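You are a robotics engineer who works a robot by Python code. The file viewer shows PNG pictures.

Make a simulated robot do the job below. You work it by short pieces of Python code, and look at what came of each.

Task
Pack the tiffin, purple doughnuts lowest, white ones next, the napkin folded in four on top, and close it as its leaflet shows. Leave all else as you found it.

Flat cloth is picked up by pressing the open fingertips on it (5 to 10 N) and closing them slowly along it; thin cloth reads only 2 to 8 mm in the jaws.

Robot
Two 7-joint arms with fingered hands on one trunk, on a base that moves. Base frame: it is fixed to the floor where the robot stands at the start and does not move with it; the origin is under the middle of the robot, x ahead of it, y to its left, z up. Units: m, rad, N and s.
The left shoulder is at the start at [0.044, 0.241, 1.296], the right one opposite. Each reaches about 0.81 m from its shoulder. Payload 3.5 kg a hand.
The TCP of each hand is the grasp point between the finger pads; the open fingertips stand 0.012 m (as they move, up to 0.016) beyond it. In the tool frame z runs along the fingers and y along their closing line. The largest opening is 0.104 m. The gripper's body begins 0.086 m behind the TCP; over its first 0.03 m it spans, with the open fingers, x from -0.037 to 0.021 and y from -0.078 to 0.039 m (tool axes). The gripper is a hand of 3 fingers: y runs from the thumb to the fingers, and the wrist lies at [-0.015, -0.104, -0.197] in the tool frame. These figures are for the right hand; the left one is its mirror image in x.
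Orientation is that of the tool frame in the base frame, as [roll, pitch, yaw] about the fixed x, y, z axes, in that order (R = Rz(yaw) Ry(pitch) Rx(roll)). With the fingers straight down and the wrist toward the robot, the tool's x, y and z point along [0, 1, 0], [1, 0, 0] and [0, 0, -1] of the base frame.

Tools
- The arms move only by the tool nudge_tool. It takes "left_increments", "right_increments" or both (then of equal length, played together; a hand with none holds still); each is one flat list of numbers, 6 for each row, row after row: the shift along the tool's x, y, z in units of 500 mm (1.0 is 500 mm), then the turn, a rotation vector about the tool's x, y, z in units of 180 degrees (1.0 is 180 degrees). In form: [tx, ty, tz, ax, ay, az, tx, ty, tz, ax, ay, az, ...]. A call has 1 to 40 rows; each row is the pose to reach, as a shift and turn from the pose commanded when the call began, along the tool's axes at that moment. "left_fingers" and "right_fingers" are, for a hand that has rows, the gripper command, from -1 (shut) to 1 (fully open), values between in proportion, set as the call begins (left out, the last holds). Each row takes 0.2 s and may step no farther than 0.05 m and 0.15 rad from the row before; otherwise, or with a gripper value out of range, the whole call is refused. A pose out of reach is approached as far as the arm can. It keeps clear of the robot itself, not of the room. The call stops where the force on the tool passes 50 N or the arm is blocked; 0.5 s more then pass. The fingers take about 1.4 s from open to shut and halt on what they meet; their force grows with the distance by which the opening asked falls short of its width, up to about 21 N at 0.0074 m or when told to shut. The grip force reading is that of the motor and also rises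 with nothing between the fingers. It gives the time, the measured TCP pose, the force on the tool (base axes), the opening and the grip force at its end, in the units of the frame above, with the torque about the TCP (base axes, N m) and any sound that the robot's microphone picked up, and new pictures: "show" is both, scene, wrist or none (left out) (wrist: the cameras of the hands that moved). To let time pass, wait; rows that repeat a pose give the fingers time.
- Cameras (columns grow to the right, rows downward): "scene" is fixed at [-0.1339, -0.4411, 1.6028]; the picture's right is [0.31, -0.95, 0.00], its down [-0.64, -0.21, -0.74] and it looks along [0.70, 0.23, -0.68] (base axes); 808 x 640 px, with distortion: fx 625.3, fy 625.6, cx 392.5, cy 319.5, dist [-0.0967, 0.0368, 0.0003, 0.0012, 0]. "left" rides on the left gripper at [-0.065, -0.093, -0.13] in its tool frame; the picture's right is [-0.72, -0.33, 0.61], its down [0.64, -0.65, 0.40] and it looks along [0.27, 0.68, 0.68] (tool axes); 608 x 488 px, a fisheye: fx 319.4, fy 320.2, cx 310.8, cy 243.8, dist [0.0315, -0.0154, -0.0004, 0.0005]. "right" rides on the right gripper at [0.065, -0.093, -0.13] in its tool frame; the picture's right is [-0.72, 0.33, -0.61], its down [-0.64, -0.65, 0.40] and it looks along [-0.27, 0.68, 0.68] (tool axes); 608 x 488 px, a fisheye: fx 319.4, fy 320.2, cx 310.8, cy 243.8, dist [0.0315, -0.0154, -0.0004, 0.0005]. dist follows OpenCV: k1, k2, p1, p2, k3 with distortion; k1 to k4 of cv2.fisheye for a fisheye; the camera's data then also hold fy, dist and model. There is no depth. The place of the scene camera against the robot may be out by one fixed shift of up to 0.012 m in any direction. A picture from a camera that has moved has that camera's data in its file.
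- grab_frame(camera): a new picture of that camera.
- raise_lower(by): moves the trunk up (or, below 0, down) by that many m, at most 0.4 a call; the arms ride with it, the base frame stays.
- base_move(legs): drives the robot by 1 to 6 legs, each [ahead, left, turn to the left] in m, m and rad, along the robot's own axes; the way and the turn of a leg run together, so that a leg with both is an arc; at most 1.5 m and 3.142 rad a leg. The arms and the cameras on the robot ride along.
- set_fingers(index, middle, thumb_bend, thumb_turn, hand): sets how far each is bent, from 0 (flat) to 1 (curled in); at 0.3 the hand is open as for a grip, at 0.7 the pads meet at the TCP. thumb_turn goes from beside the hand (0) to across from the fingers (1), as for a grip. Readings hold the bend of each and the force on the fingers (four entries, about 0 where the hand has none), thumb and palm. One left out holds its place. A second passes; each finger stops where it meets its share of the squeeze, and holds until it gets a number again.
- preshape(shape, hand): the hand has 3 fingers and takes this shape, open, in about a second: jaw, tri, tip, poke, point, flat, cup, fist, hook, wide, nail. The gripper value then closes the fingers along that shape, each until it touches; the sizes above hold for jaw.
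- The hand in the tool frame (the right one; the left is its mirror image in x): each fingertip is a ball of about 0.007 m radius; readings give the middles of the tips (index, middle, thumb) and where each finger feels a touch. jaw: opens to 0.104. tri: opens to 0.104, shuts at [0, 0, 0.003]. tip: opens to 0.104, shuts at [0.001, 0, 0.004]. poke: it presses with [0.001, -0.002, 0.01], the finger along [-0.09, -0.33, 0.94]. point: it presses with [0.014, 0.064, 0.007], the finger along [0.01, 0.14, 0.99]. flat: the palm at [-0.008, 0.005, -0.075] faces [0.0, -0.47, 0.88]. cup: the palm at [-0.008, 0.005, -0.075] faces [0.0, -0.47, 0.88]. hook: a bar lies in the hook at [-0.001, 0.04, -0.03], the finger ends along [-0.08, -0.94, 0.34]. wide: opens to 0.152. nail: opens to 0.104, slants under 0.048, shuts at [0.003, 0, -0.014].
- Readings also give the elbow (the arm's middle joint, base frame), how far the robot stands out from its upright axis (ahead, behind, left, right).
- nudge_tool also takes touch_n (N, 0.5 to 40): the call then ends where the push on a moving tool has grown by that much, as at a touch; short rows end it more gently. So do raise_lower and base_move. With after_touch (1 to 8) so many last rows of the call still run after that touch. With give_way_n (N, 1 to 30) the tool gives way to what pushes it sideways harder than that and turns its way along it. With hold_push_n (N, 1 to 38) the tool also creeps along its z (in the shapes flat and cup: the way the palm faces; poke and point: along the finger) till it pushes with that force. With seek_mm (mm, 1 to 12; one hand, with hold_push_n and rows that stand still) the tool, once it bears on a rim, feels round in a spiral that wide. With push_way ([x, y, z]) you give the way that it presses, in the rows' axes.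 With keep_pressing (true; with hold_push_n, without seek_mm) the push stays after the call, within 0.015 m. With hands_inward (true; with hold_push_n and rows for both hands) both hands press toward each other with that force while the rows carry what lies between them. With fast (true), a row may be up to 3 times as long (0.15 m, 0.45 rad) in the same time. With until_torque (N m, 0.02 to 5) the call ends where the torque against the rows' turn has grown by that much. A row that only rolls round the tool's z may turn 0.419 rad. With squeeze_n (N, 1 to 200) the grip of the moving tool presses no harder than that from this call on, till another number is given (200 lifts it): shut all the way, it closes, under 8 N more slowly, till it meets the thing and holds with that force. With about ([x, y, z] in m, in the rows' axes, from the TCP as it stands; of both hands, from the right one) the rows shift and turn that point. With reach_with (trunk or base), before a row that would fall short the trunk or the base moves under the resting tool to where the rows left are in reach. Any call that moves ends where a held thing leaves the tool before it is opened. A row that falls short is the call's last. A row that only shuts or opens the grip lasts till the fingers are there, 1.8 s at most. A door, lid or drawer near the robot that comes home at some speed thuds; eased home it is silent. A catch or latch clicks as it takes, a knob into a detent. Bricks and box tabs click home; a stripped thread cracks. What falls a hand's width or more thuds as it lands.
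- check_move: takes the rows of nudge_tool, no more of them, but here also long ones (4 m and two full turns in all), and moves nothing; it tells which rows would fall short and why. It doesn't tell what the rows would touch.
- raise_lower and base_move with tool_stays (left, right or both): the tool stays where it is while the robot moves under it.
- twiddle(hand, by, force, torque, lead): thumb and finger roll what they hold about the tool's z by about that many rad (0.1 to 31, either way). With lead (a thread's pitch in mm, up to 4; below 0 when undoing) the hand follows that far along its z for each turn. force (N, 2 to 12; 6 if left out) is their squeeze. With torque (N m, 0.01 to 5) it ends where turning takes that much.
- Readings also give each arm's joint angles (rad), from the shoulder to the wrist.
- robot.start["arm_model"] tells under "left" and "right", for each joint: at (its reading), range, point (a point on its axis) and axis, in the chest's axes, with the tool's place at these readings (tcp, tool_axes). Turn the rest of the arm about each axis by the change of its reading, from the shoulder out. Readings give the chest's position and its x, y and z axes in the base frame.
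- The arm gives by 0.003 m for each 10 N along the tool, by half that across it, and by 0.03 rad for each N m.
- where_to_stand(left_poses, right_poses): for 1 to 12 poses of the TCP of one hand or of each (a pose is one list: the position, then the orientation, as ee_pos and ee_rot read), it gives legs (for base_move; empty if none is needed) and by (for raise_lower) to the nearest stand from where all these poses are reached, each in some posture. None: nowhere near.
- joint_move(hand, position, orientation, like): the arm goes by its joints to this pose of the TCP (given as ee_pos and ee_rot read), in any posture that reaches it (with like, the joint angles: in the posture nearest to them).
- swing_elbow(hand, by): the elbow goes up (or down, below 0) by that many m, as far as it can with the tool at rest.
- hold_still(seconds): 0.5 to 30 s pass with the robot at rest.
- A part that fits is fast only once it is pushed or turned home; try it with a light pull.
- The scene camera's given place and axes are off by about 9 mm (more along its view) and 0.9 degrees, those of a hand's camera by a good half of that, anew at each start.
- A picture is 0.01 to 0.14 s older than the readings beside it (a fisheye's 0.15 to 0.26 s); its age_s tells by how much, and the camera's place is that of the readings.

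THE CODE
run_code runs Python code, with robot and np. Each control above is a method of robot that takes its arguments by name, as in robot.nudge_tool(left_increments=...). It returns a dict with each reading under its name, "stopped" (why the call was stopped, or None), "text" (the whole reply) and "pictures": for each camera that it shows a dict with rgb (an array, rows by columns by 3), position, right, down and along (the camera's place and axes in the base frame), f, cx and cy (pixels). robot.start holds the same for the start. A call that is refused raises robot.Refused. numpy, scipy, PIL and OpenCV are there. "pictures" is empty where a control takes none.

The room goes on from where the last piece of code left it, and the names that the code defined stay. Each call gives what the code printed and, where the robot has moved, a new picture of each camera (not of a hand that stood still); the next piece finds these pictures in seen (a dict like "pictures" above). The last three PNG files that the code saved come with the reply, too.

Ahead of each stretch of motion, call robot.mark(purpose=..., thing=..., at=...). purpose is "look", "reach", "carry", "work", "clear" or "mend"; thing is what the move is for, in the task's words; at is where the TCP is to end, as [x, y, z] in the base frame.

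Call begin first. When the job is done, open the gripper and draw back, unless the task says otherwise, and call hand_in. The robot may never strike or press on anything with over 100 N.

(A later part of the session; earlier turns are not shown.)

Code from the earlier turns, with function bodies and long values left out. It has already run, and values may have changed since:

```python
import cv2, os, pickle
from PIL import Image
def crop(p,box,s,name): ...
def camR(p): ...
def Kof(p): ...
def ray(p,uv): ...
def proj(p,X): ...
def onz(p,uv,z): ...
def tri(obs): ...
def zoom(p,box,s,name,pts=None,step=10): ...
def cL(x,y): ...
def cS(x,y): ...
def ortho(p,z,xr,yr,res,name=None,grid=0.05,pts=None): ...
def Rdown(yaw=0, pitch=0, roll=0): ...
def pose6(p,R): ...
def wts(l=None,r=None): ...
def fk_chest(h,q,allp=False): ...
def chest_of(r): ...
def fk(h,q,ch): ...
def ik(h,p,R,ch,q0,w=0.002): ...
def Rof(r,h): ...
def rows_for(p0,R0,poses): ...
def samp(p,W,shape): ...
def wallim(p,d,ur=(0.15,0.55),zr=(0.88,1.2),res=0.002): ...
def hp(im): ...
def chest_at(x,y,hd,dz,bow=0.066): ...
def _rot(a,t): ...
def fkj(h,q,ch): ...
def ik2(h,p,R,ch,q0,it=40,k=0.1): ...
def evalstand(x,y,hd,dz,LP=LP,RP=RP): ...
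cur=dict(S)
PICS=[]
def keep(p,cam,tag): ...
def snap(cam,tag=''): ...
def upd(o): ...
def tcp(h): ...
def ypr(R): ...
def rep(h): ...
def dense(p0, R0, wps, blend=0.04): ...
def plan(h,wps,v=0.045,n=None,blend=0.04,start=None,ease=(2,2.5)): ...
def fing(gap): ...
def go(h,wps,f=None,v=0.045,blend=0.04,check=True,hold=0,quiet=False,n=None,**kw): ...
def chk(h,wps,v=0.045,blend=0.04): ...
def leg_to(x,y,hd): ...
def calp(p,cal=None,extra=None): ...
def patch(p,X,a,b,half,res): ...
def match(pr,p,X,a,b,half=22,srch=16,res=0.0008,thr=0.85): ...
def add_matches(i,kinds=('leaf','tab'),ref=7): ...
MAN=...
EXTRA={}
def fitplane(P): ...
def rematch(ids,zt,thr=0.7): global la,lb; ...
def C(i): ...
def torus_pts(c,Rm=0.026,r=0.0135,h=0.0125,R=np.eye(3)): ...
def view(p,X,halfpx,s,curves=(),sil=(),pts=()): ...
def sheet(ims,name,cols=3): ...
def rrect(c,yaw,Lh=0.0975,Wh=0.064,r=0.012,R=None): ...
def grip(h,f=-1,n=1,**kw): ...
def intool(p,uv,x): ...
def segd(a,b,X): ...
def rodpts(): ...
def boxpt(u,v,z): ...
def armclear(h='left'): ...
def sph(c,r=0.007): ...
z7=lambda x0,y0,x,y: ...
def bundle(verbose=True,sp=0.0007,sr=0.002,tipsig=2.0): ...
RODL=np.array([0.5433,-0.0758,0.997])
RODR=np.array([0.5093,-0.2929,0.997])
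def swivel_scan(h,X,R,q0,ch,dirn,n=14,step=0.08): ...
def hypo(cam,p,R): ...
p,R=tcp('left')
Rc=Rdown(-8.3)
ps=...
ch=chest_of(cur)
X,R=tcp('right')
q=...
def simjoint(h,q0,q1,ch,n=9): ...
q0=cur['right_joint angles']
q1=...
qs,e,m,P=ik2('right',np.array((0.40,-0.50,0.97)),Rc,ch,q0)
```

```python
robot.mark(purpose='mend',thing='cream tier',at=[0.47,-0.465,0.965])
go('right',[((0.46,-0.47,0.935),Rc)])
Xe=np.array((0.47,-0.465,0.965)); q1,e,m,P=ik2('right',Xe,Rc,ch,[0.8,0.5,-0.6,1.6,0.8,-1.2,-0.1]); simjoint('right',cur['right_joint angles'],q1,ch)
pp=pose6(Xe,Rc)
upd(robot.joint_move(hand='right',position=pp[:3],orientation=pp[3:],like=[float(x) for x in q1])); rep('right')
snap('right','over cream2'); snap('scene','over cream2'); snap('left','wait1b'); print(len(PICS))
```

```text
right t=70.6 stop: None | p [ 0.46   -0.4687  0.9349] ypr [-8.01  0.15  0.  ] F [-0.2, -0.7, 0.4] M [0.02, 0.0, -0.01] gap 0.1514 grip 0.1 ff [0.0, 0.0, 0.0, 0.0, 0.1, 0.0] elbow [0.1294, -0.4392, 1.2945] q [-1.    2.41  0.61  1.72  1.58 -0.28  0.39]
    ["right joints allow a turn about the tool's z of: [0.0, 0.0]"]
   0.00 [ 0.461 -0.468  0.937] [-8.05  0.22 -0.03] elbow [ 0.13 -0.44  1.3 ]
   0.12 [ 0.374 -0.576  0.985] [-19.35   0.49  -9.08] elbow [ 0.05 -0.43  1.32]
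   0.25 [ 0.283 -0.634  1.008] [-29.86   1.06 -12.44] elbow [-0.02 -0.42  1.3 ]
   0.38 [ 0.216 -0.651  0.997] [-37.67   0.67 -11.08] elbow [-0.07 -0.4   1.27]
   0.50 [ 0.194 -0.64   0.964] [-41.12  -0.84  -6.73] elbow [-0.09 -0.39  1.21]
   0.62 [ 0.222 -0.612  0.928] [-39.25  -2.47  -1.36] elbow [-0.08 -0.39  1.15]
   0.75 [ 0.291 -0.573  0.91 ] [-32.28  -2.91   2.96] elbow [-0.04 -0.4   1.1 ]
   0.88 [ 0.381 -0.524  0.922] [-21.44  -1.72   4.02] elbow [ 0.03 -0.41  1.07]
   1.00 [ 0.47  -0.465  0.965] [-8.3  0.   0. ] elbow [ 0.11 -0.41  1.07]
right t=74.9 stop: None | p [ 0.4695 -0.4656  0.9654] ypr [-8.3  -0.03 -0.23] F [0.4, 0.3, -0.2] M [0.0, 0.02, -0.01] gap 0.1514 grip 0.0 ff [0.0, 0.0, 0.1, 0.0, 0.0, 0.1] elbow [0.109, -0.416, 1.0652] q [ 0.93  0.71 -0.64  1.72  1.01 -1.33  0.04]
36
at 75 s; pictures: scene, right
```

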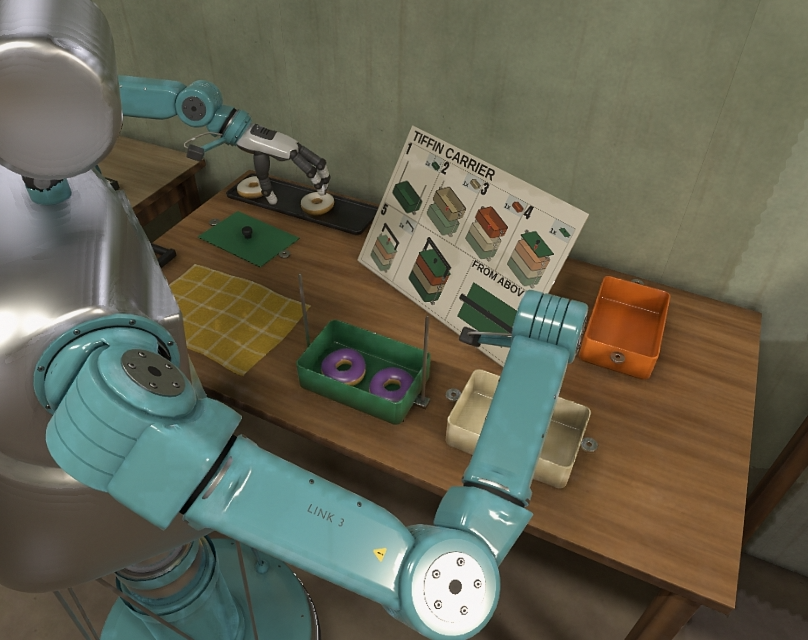

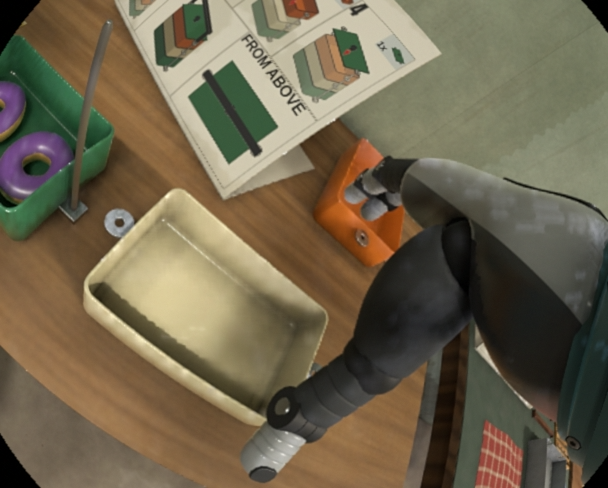

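```python
print([(i,p['cam'],p['tag']) for i,p in enumerate(PICS) if i>14])
IDS=[1,2,3,5,6,13]+[i for i,p in enumerate(PICS) if i>14 and p['cam']!='scene' and p['tag'] in('p1 over box','p1 down','p2 over box','wait1','over cream','over cream2','p2 b')]
rematch(IDS,0.7993)
F=bundle()
for f in MAN: print(f['k'],f['Xb'])
T=np.array([f['Xb'] for f in F if f['k']=='tab']); print(len(T),np.percentile(T[:,2],[5,25,50,75,95]))
E1=MAN[2]['Xb'];E2=MAN[3]['Xb']
RL=RODL+[0.004,0,0];RRr=RODR+[0.004,0,0]
sheet([view(C(34),RL,20,10,pts=[RL]),view(C(34),RRr,20,10,pts=[RRr]),view(C(35),RL,20,10,pts=[RL]),view(C(35),RRr,20,10,pts=[RRr]),view(C(33),RRr,20,10,pts=[RRr]),view(C(31),E1,25,8,pts=[E1]),view(C(33),E1,20,10,pts=[E1]),view(C(34),E1,20,10,pts=[E1]),view(C(34),E2,20,10,pts=[E2])],'a.png',3)
```

```text
[(15, 'left', 'p1 lift'), (16, 'scene', 'p1 lift'), (17, 'left', 'p1 over box'), (18, 'right', 'p1 over box'), (19, 'scene', 'p1 over box'), (20, 'left', 'p1 down'), (21, 'scene', 'p1 down'), (22, 'left', 'over p2'), (23, 'scene', 'over p2'), (24, 'left', 'p2 a'), (25, 'scene', 'p2 a'), (26, 'left', 'p2 b'), (27, 'left', 'p2 over box'), (28, 'scene', 'p2 over box'), (29, 'left', 'wait1'), (30, 'scene', 'wait1'), (31, 'right', 'over cream'), (32, 'scene', 'over cream'), (33, 'right', 'over cream2'), (34, 'scene', 'over cream2'), (35, 'left', 'wait1b')]
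{1: 131, 2: 52, 3: 55, 5: 63, 6: 51, 13: 52, 17: 57, 18: 53, 20: 50, 26: 0, 27: 89, 29: 104, 31: 23, 33: 49}
scene [ 0.0056  0.0017 -0.0146 -0.0012  0.0049 -0.0028] sd [0.0016 0.0014 0.001  0.0012 0.0014 0.001 ]
left [ 0.0034 -0.0025  0.0063 -0.0033 -0.0099 -0.0022] sd [0.0004 0.0004 0.0006 0.0014 0.0012 0.0011]
right [-0.0029  0.0032  0.0013 -0.0057  0.0076  0.0037] sd [0.0006 0.0007 0.0009 0.0017 0.0017 0.0013]
1 left start 134 med px 0.03 [ 0.0008  0.0008  0.0001 -0.0008  0.0002  0.0003]
2 right start 55 med px 0.03 [ 0.0001 -0.0001  0.0001 -0.0014 -0.0008 -0.0001]
3 left out 55 med px 0.01 [ 0.0004 -0.0003  0.0004  0.0003 -0.0017 -0.0018]
5 left A0 63 med px 0.03 [-0.0005  0.001  -0.0002  0.0001  0.0012  0.0016]
6 right A0 51 med px 0.04 [-0.0002 -0.0004  0.0003  0.0052  0.0001 -0.0029]
7 scene A0 253 med px 0.03 
13 right p1 over box 52 med px 0.04 [ 0.     -0.0001 -0.0002 -0.0016 -0.0002 -0.0006]
17 left p1 over box 57 med px 0.04 [-0.0001  0.0006  0.0013  0.0002 -0.0014  0.0007]
18 right p1 over box 53 med px 0.04 [-0.     -0.0001 -0.0001 -0.0022 -0.0006  0.0001]
20 left p1 down 50 med px 0.02 [-0.0001  0.0001 -0.0007  0.0005 -0.0009 -0.0006]
27 left p2 over box 89 med px 0.04 [-0.0011 -0.0016 -0.0003 -0.001   0.0003 -0.0015]
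29 left wait1 104 med px 0.04 [ 0.0005 -0.0005 -0.0005  0.0005 -0.0004  0.0041]
31 right over cream 23 med px 0.03 [-0.0001  0.0001  0.0004 -0.0005 -0.0006  0.0001]
33 right over cream2 49 med px 0.03 [ 0.0001  0.0005 -0.0005 -0.0002  0.0013  0.0016]
tip res [ 3.2  0.2  2.8 -1.2 -0.3 -2.9  2.3  0.4  1.9  1.  -0.3  2.9  0.8  0.9  0.1 -1.3 -5.5  0.3 -1.4  0.7 -1.2 -0.5  1.7  0.1]
rodL [ 0.5435 -0.0756  0.9962]
rodR [ 0.5098 -0.2926  0.9975]
eyeL [ 0.5086 -0.3461  0.8502]
eyeR [ 0.4776 -0.564   0.8479]
eyeO [ 0.6857 -0.5962  0.842 ]
117 [0.7991 0.7997 0.8001 0.8007 0.8029]
at 75 s; pictures: a.png
```

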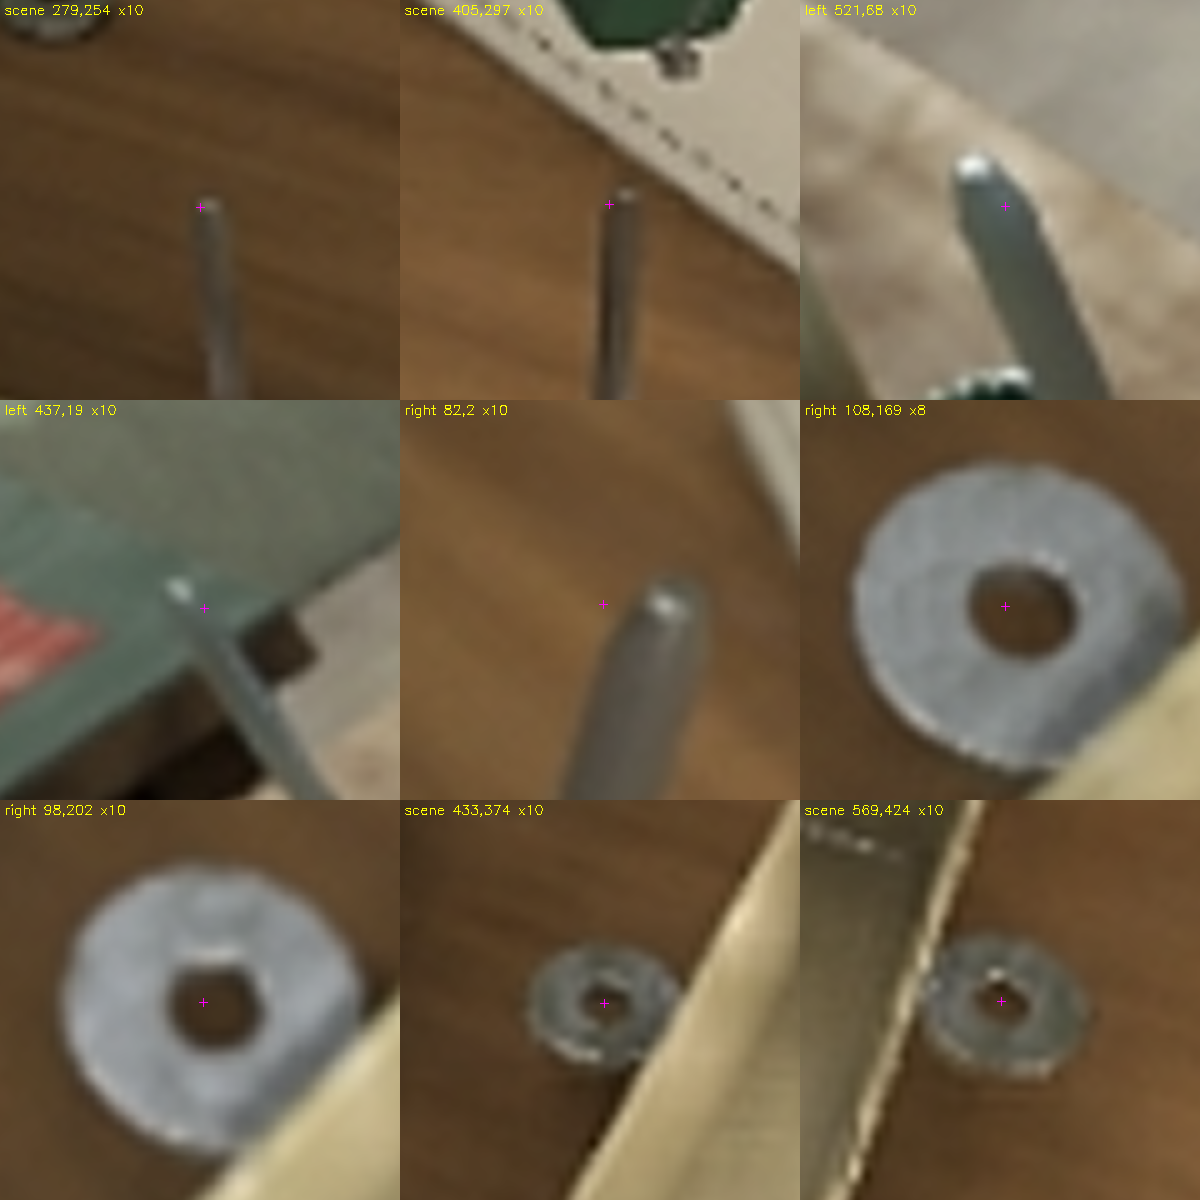

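```python
def U(x0,y0,s,x,y): return np.array([x0+(x+.5)/s-.5,y0+(y+.5)/s-.5])
EXTRA[35]=EXTRA[29]
rl=tri([(C(34),U(279,254,10,209,209)),(C(35),U(521,68,10,976-800,170))]); print(rl)
rr=tri([(C(34),U(405,297,10,625-400,199)),(C(35),U(437,19,10,180,590-400)),(C(33),U(82,2,10,673-400,603-400))]); print(rr)
RODL,RODR=rl[0],rr[0]; d=RODL-RODR; print(np.linalg.norm(d),np.degrees(np.arctan2(-d[0],d[1])),(RODL+RODR)/2)
e1=tri([(C(31),U(108,169,8,1018-800,612-400)),(C(33),U(98,202,10,213,1005-800)),(C(34),U(433,374,10,605-400,1003-800)),(C(1),np.array(cL(1173,319)))]); print(e1)
print(onz(C(34),U(569,424,10,1003-800,1003-800),e1[0][2]))
CR=np.array([0.4930,-0.4555,0.856]); CY=-8.3
sheet([view(C(31),(240,300),(180,180),2.6,curves=[rrect(CR,CY)]),view(C(33),(210,300),(180,180),2.6,curves=[rrect(CR,CY)])],'a.png',2)
```

```text
(array([ 0.5473, -0.0785,  0.9982]), [[0.6, -0.5], [1.7, 0.2]])
(array([ 0.5149, -0.2958,  0.9985]), [[0.7, -0.5], [1.0, 0.3], [-0.2, -0.8]])
0.21975309106329774 -8.45841386599094 [ 0.5311 -0.1872  0.9984]
(array([ 0.5092, -0.3467,  0.8495]), [[-0.6, -0.1], [-0.2, 0.0], [0.3, 0.1], [-0.1, -0.1]])
[ 0.4758 -0.564   0.8495]
at 75 s; pictures: a.png
```

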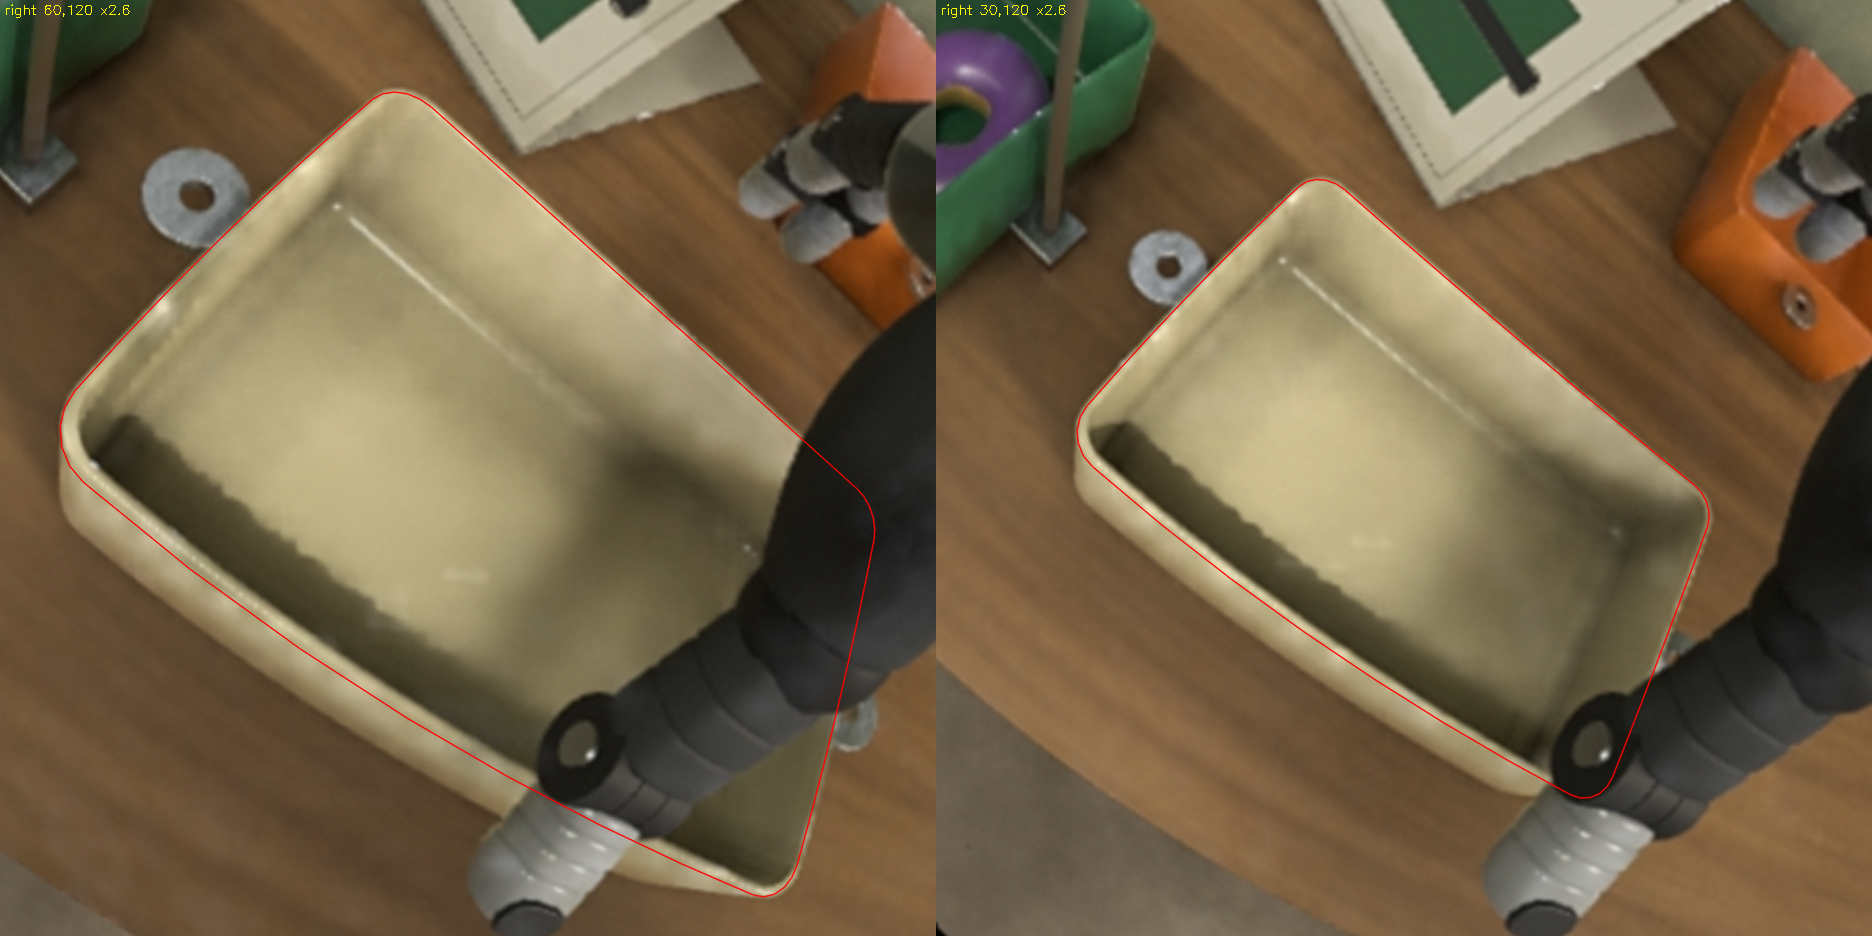

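```python
def toolplane(pc,ph,x=0.0,res=0.0003):
    Y,Z=np.meshgrid(np.arange(-0.12,0.12,res),np.arange(-0.14,0.03,res)); W=ph['tp']+np.c_[np.full(Y.size,x),Y.ravel(),Z.ravel()]@ph['tR'].T
    im=samp(pc,W,Y.shape).copy()
    for y in np.arange(-0.12,0.12,0.02): cv2.line(im,(int((y+.12)/res),0),(int((y+.12)/res),6),(255,255,0),1); cv2.putText(im,'%.2f'%y,(int((y+.12)/res),20),0,.4,(255,255,0))
    for z in np.arange(-0.12,0.03,0.02): cv2.putText(im,'-%.2f'%z,(0,int((z+.14)/res)+4),0,.4,(255,255,0))
    for t in ph['tips']: cv2.circle(im,(int((t[1]+.12)/res),int((t[2]+.14)/res)),int(0.007/res),(0,255,255),1)
    return im
import json
fl=sorted(os.listdir('pics')); print(fl[-24:])
def loadpic(name,cam):
    j=json.load(open('pics/'+name+'.json')); j={k:(np.array(v) if isinstance(v,list) else v) for k,v in j.items()}; j['rgb']=np.array(Image.open('pics/'+name+'.png').convert('RGB')); j['cam']=cam; return j
cand=[f[:-4] for f in fl if f.endswith('left.png')]
pl2=calp(loadpic(cand[-3],'left')); print(cand[-5:])
sheet([toolplane(C(34),PICS[35],-0.005),toolplane(C(31),PICS[31],0.006)]+[toolplane(calp(loadpic(c,'left')),PICS[31],0.0) for c in cand[-3:-1]],'a.png',2)
```

```text
['125_left.json', '125_left.png', '125_right.json', '125_right.png', '125_scene.json', '125_scene.png', '127_left.json', '127_left.png', '127_right.json', '127_right.png', '127_scene.json', '127_scene.png', '131_right.json', '131_right.png', '132_scene.json', '132_scene.png', '133_left.json', '133_left.png', '134_left.json', '134_left.png', '134_right.json', '134_right.png', '134_scene.json', '134_scene.png']
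['118_left', '125_left', '127_left', '133_left', '134_left']
at 75 s; pictures: a.png
```

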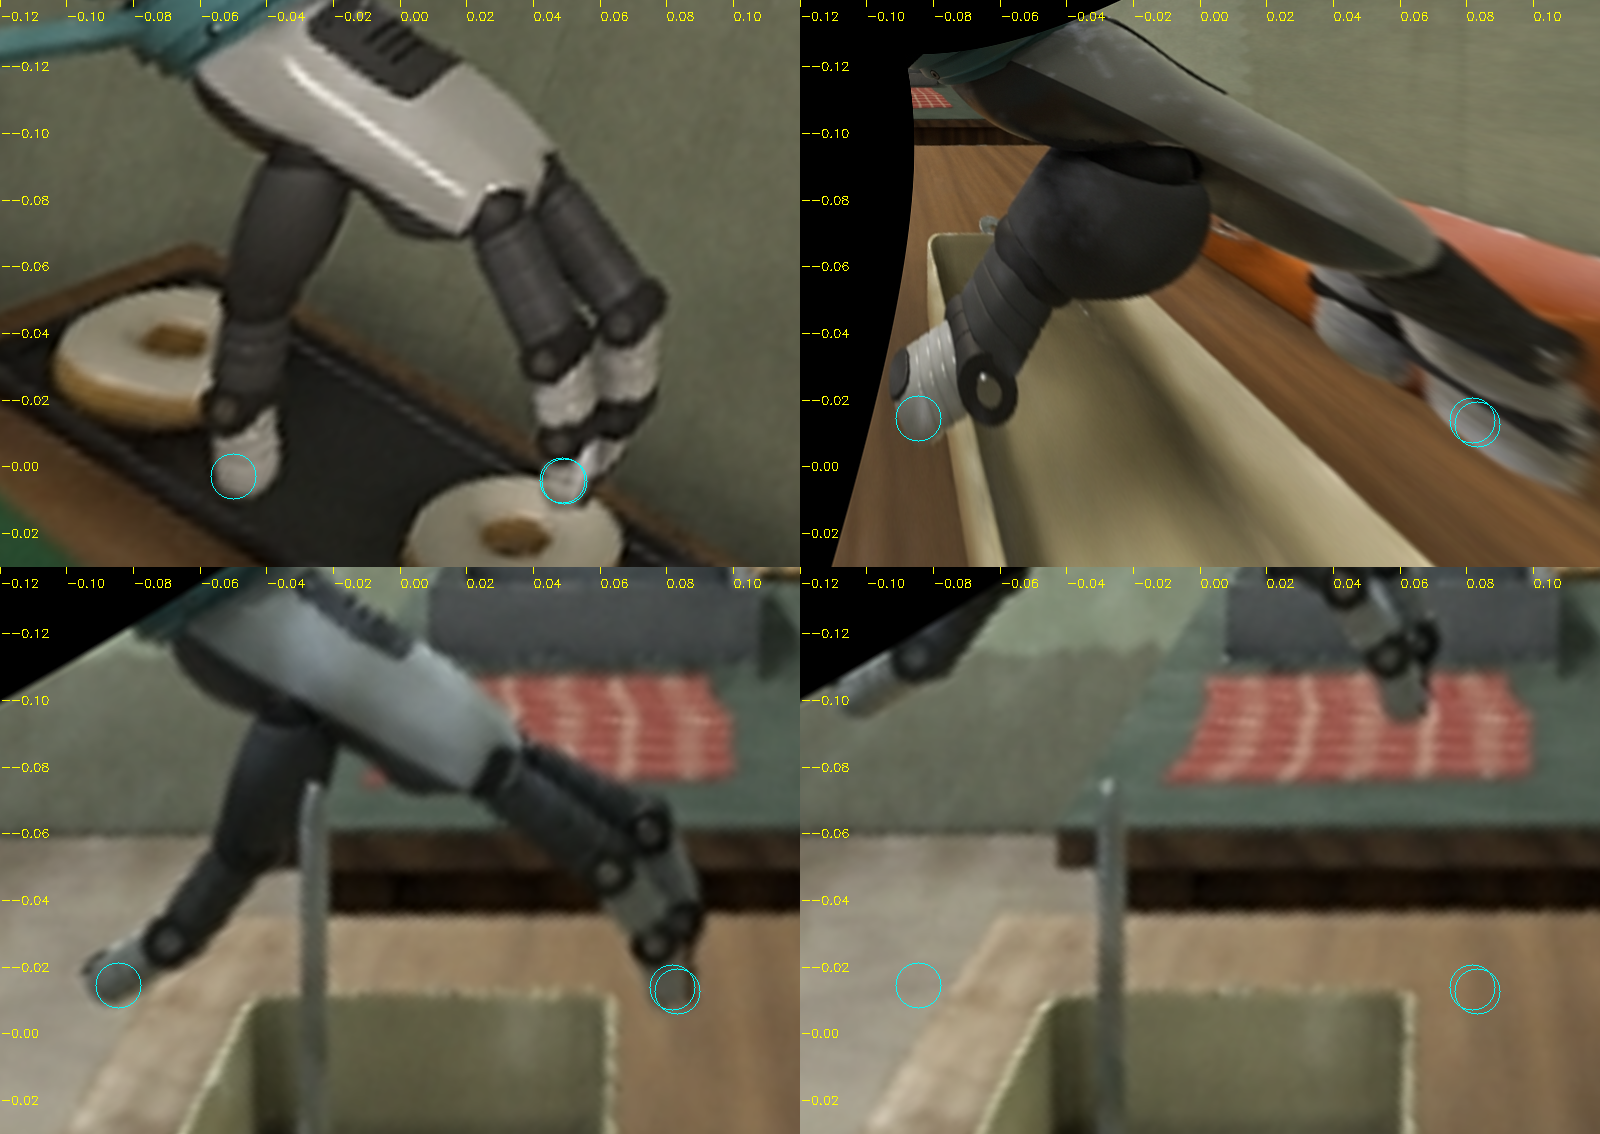

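```python
print(cur['right_bend'])
CR=np.array([0.4925,-0.4554,0.856]); CY=-8.7
def hd(y): a=np.radians(y); return np.array([np.cos(a),np.sin(a),0]),np.array([-np.sin(a),np.cos(a),0])
n_,u_=hd(CY); Rg=Rdown(CY,-5); Xg=np.r_[CR[:2],0.840]-0.006*n_+0.001*u_
robot.mark(purpose='reach',thing='cream tier',at=list(map(float,Xg)))
go('right',[(Xg+[0,0,0.06],Rg,0.02),(Xg+[0,0,0.025],Rg)],v=0.035,quiet=True)
go('right',[(Xg,Rg)],v=0.01,touch_n=3); print(Xg,cur.get('right_touch'))
snap('right','cream pre'); snap('left','cream pre')
sheet([toolplane(C(-1),PICS[-2],0.0),view(C(-2),(280,300),(230,190),2,curves=[rrect(CR,CY)])],'a.png',2)
```

```text
[0.14, 0.16, 0.0, 1.0]
right t=77.9 stop: None | p [ 0.4873 -0.4533  0.8391] ypr [-8.58 -5.08  0.06] F [0.3, 0.0, 0.5] M [0.0, -0.02, -0.03] gap 0.1514 grip 0.0 ff [0.0, 0.0, 0.0, 0.1, 0.1, 0.1] elbow [0.1289, -0.385, 1.0288] q [ 0.82  0.58 -0.75  1.48  0.87 -1.14 -0.04]
    ["right joints allow a turn about the tool's z of: [2.443, -1.222]"]
[ 0.4867 -0.4535  0.84  ] None
at 78 s; pictures: scene, right, a.png
```

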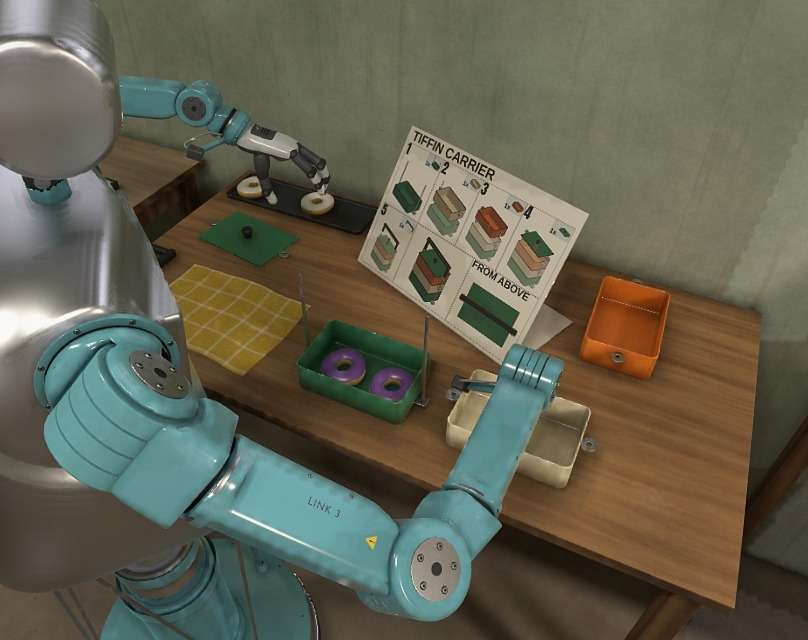

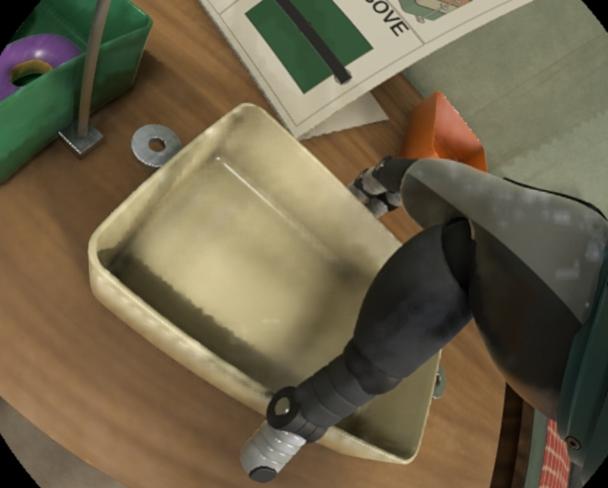

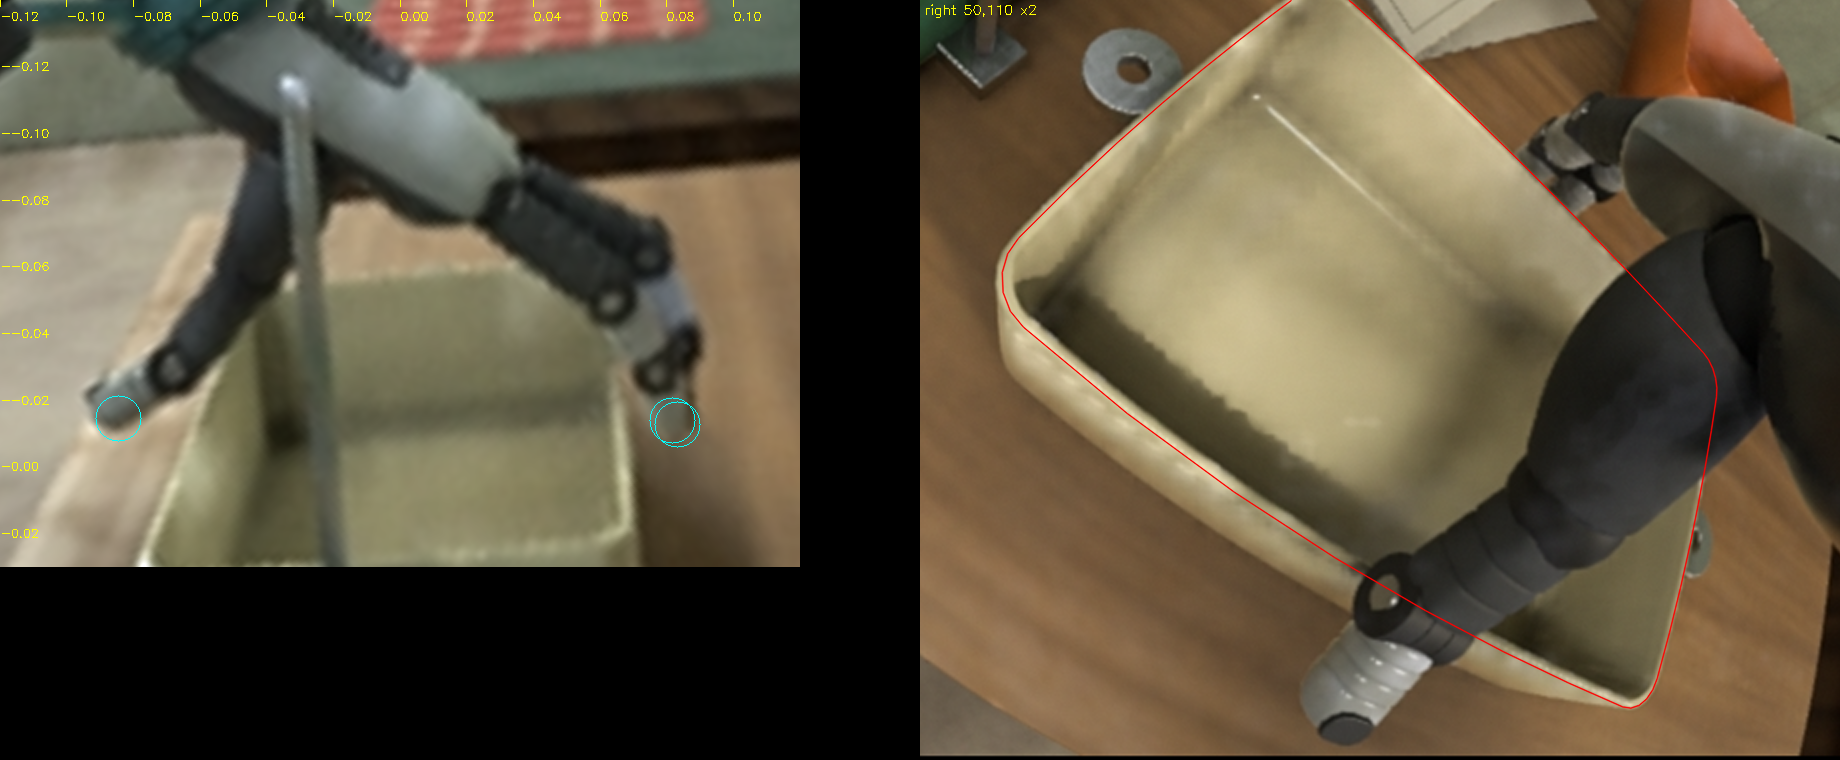

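```python
upd(robot.set_fingers(hand='right',index=0.22,middle=0.24,thumb_bend=0.45)); rep('right'); print(cur['right_fingertips'],cur.get('right_touch'),cur['right_bend'])
snap('right','cream held'); snap('left','cream held'); snap('scene','cream held')
sheet([toolplane(C(-2),PICS[-3],0.0),view(C(-3),(280,290),(230,200),2,curves=[rrect(CR,CY)])],'a.png',2)
```

```text
right t=79.2 stop: None | p [ 0.4875 -0.4538  0.8427] ypr [-8.97 -4.45  0.17] F [-0.1, 0.5, 3.7] M [-0.1, -0.24, -0.19] gap 0.1327 grip 10.7 ff [4.7, 6.7, 0.0, 0.0, 10.4, 0.0] elbow [0.1266, -0.3834, 1.0266] q [ 0.82  0.58 -0.75  1.49  0.86 -1.14 -0.02]
[[0.0087, 0.0807, -0.0099], [-0.0112, 0.0793, -0.0008], [-0.021, -0.0644, -0.0043]] [[0.0081, 0.0692, -0.0203], [-0.0112, 0.0706, -0.0217], [-0.0181, -0.0567, -0.0121]] [0.16, 0.18, 0.06, 1.0]
at 79 s; pictures: scene, right, a.png
```

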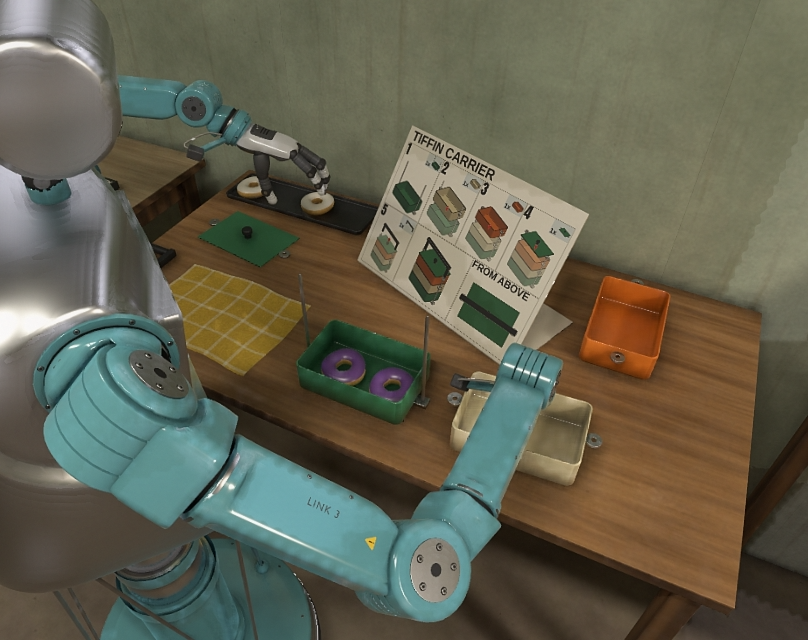

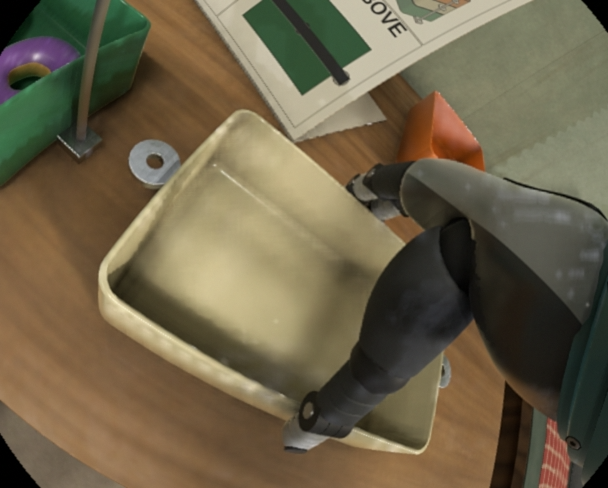

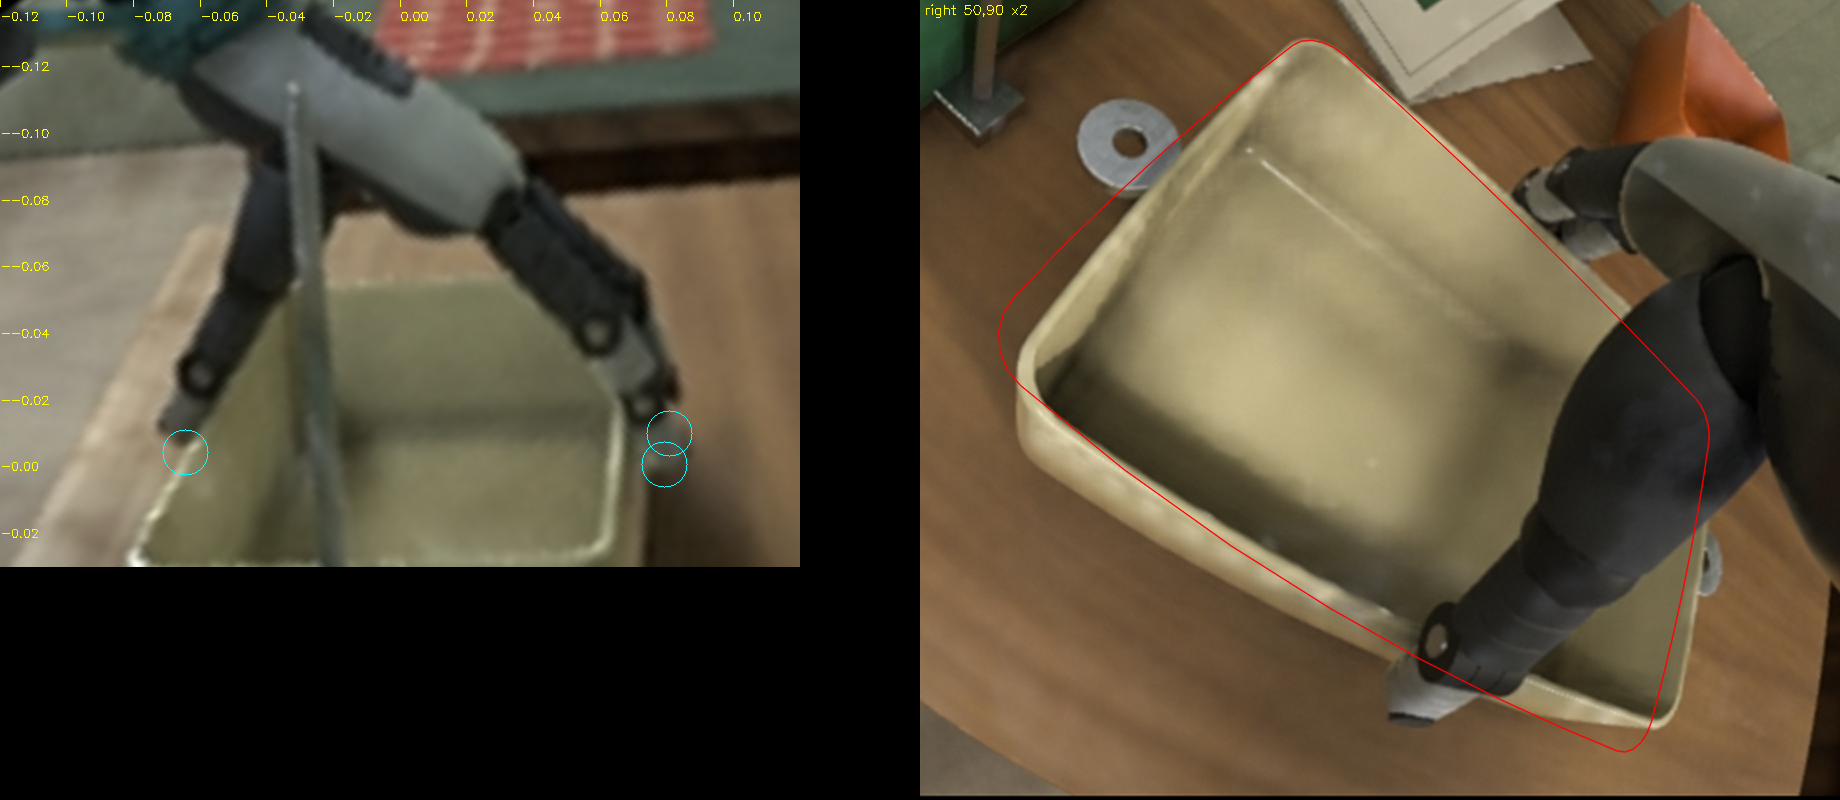

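```python
robot.mark(purpose='carry',thing='cream tier',at=[0.525,-0.186,0.90])
p,R=tcp('right')
go('right',[(p+[0,0,0.02],R)],v=0.007); print(cur['right_fingertips'],cur.get('right_touch'),cur['right_bend'])
snap('right','cream lift'); snap('left','cream lift'); snap('scene','cream lift')
sheet([view(C(-2),CR,(70,70),6),view(C(-1),CR,(100,80),5)],'a.png',2)
```

```text
right t=80.9 stop: stopped in row 5 (right hand): the held thing left the tool; the commanded pose is now the measured one | p [ 0.489  -0.4543  0.8607] ypr [-8.63 -4.9   0.17] F [0.3, 0.0, 0.4] M [0.0, -0.02, 0.05] gap 0.1093 grip 0.5 ff [0.0, 0.7, 0.0, 0.0, 0.1, 0.0] elbow [0.1319, -0.3891, 1.0337] q [ 0.85  0.58 -0.74  1.51  0.88 -1.19 -0.01]
    ["right joints allow a turn about the tool's z of: [2.443, -1.222]", 'stopped in row 5 (right hand): the held thing left the tool; the commanded pose is now the measured one']
[[0.0083, 0.0751, -0.0067], [-0.0095, 0.0679, 0.0057], [-0.0233, -0.0446, -0.0017]] [None, [-0.0103, 0.0617, 0.0061], None] [0.2, 0.24, 0.34, 1.0]
at 81 s; pictures: scene, right, a.png
```

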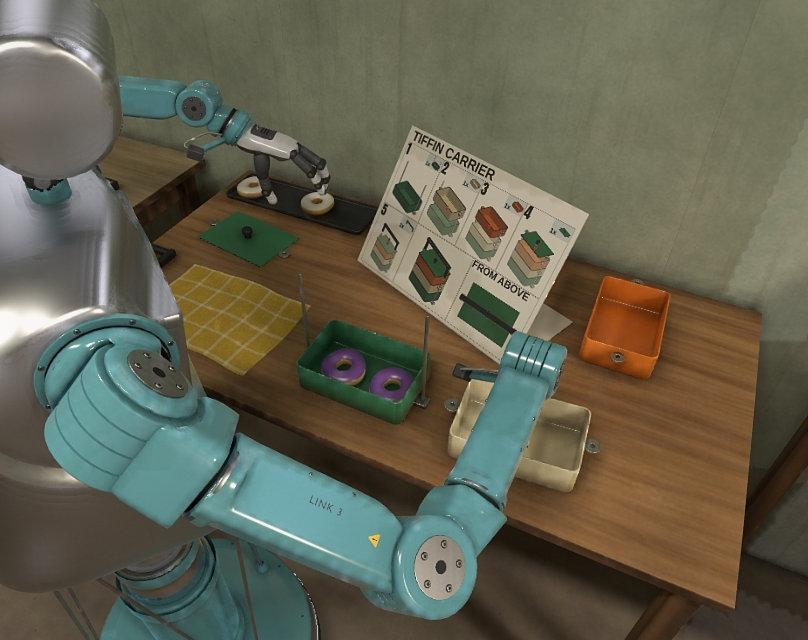

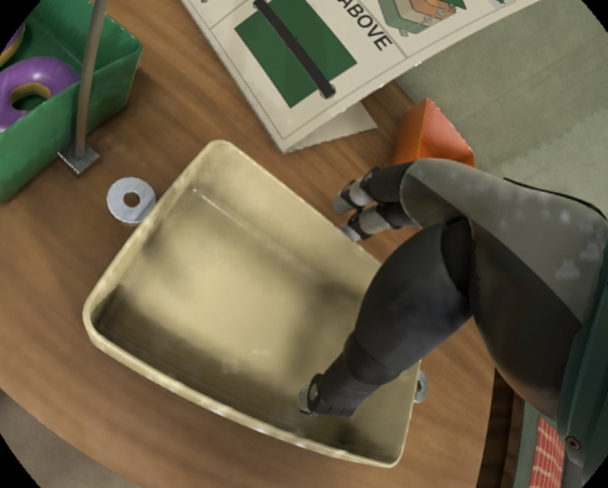

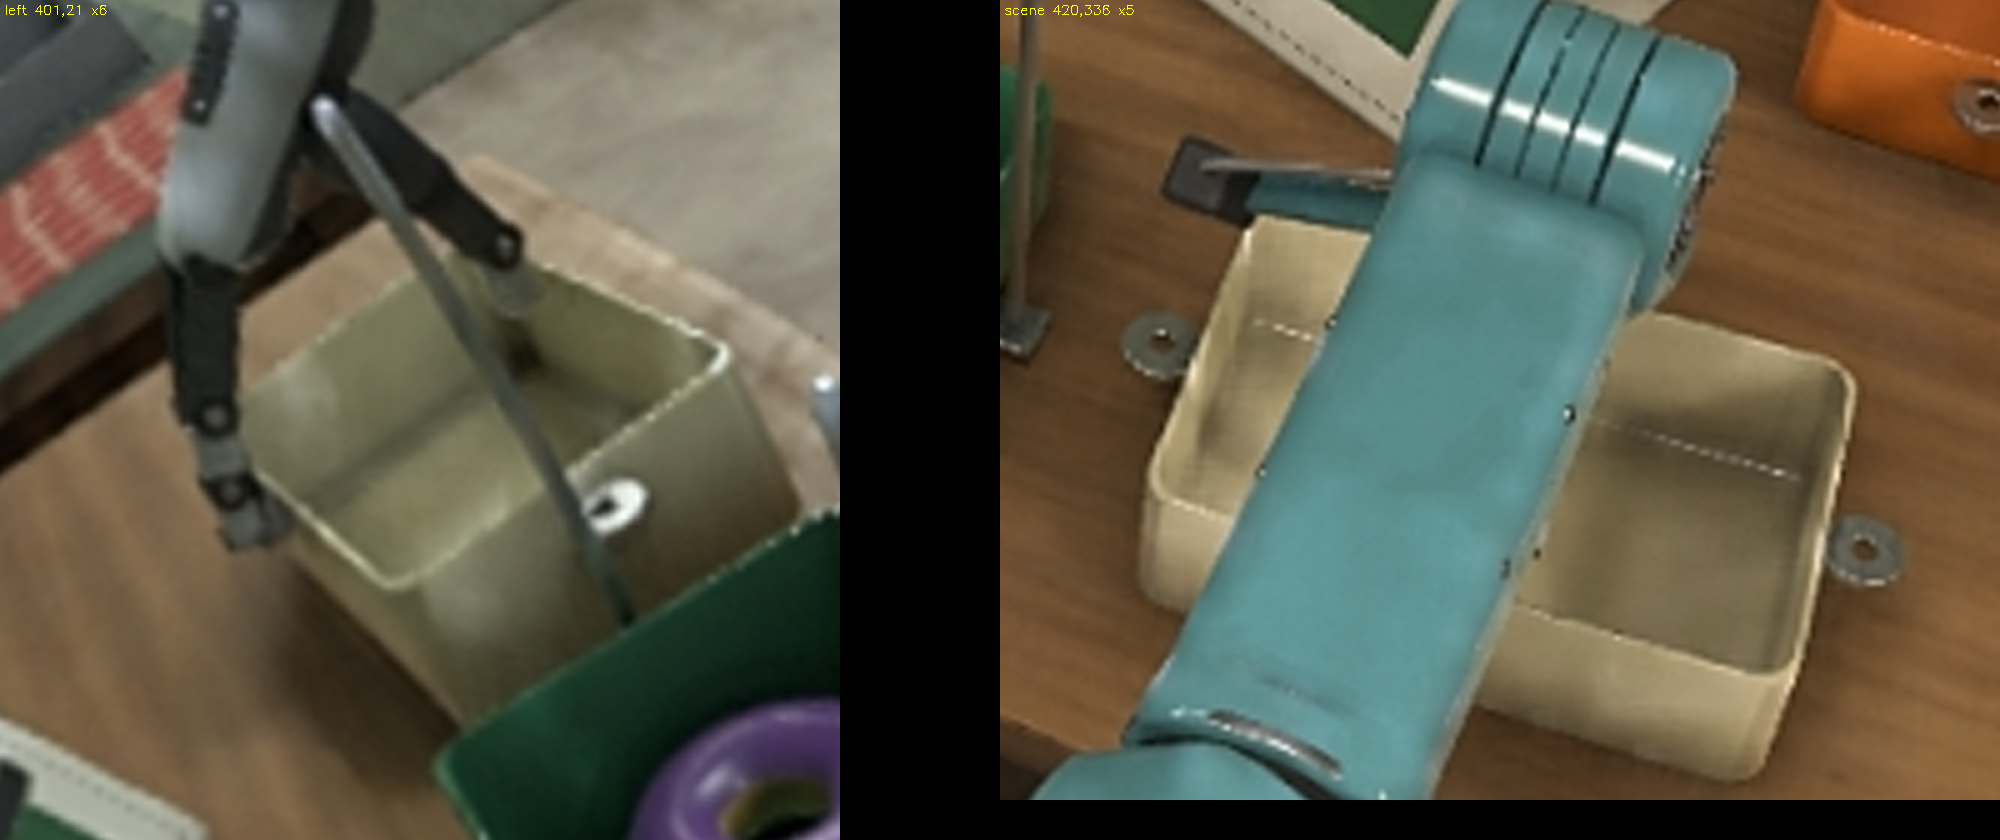

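```python
print(len(PICS))
eL=tri([(C(-1),U(420,336,5,163,343)),(C(-3),(131.5,199.5))]); print(eL)
eL=onz(C(-1),U(420,336,5,163,343),0.8495); eR=onz(C(-1),U(420,336,5,864,549),0.8495); d=eL-eR
CR=np.r_[((eL+eR)/2)[:2],0.856]; CY=np.degrees(np.arctan2(-d[0],d[1])); print(eL,eR,np.linalg.norm(d),CR,CY)
sheet([view(C(-3),(260,300),(200,180),2.5,curves=[rrect(CR,CY)])],'a.png')
n_,u_=hd(CY); Rg=Rdown(CY,-13); Xg=np.r_[CR[:2],0.836]+0.0625*n_+0.002*u_+0.001*n_
ch=chest_of(cur); q=cur['right_joint angles']
nG,uG=hd(-8.4); GC=(RODL+RODR)/2
for X,R in[(Xg,Rg),(np.r_[GC[:2],1.045]+0.063*nG,Rdown(-8.4,-13)),(np.r_[GC[:2],0.895]+0.063*nG,Rdown(-8.4,-13))]:
    q,e,m,P=ik2('right',X,R,ch,q); print(X,q.round(2),e,m,P[3],P[5])
ps=plan('right',[(Xg+[0,0,0.035],Rg,0.01),(Xg,Rg,0),(Xg+[0,0,0.19],Rg),(np.r_[GC[:2],1.05]+0.063*nG,Rdown(-8.4,-13)),(np.r_[GC[:2],0.895]+0.063*nG,Rdown(-8.4,-13))])
print(len(ps),robot.check_move(right_increments=rows_for(*tcp('right'),ps))['text'])
```

```text
44
(array([ 0.492 , -0.3495,  0.8447]), [[0.1, 0.0], [-0.1, -0.2]])
[ 0.488  -0.35    0.8495] [ 0.4746 -0.5695  0.8495] 0.21986172521099595 [ 0.4813 -0.4597  0.856 ] -3.498557329544508
[ 0.5448 -0.4616  0.836 ] [ 1.08  0.34 -0.9   1.    0.95 -1.18 -0.23] 3.3306690738754696e-16 0.7367571399685634 [ 0.2238 -0.3777  1.0645] [ 0.4865 -0.4732  1.0517]
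[ 0.5934 -0.1964  1.045 ] [ 1.57  0.1  -1.29  1.58  1.14 -1.56  0.81] 3.3422138886441676e-16 0.4472638523281569 [ 0.3116 -0.3564  1.189 ] [ 0.5344 -0.203   1.2607]
[ 0.5934 -0.1964  0.895 ] [ 1.35  0.12 -1.5   1.52  0.93 -1.29  0.84] 4.910462595695867e-16 0.5259509726814452 [ 0.2964 -0.3501  1.1169] [ 0.5344 -0.203   1.1107]
17 every row is in reach
right fingertips at the last pose, as now bent (base frame): [[0.668, -0.199, 0.883], [0.653, -0.215, 0.873], [0.546, -0.212, 0.905]]
at 81 s; pictures: scene, a.png
```

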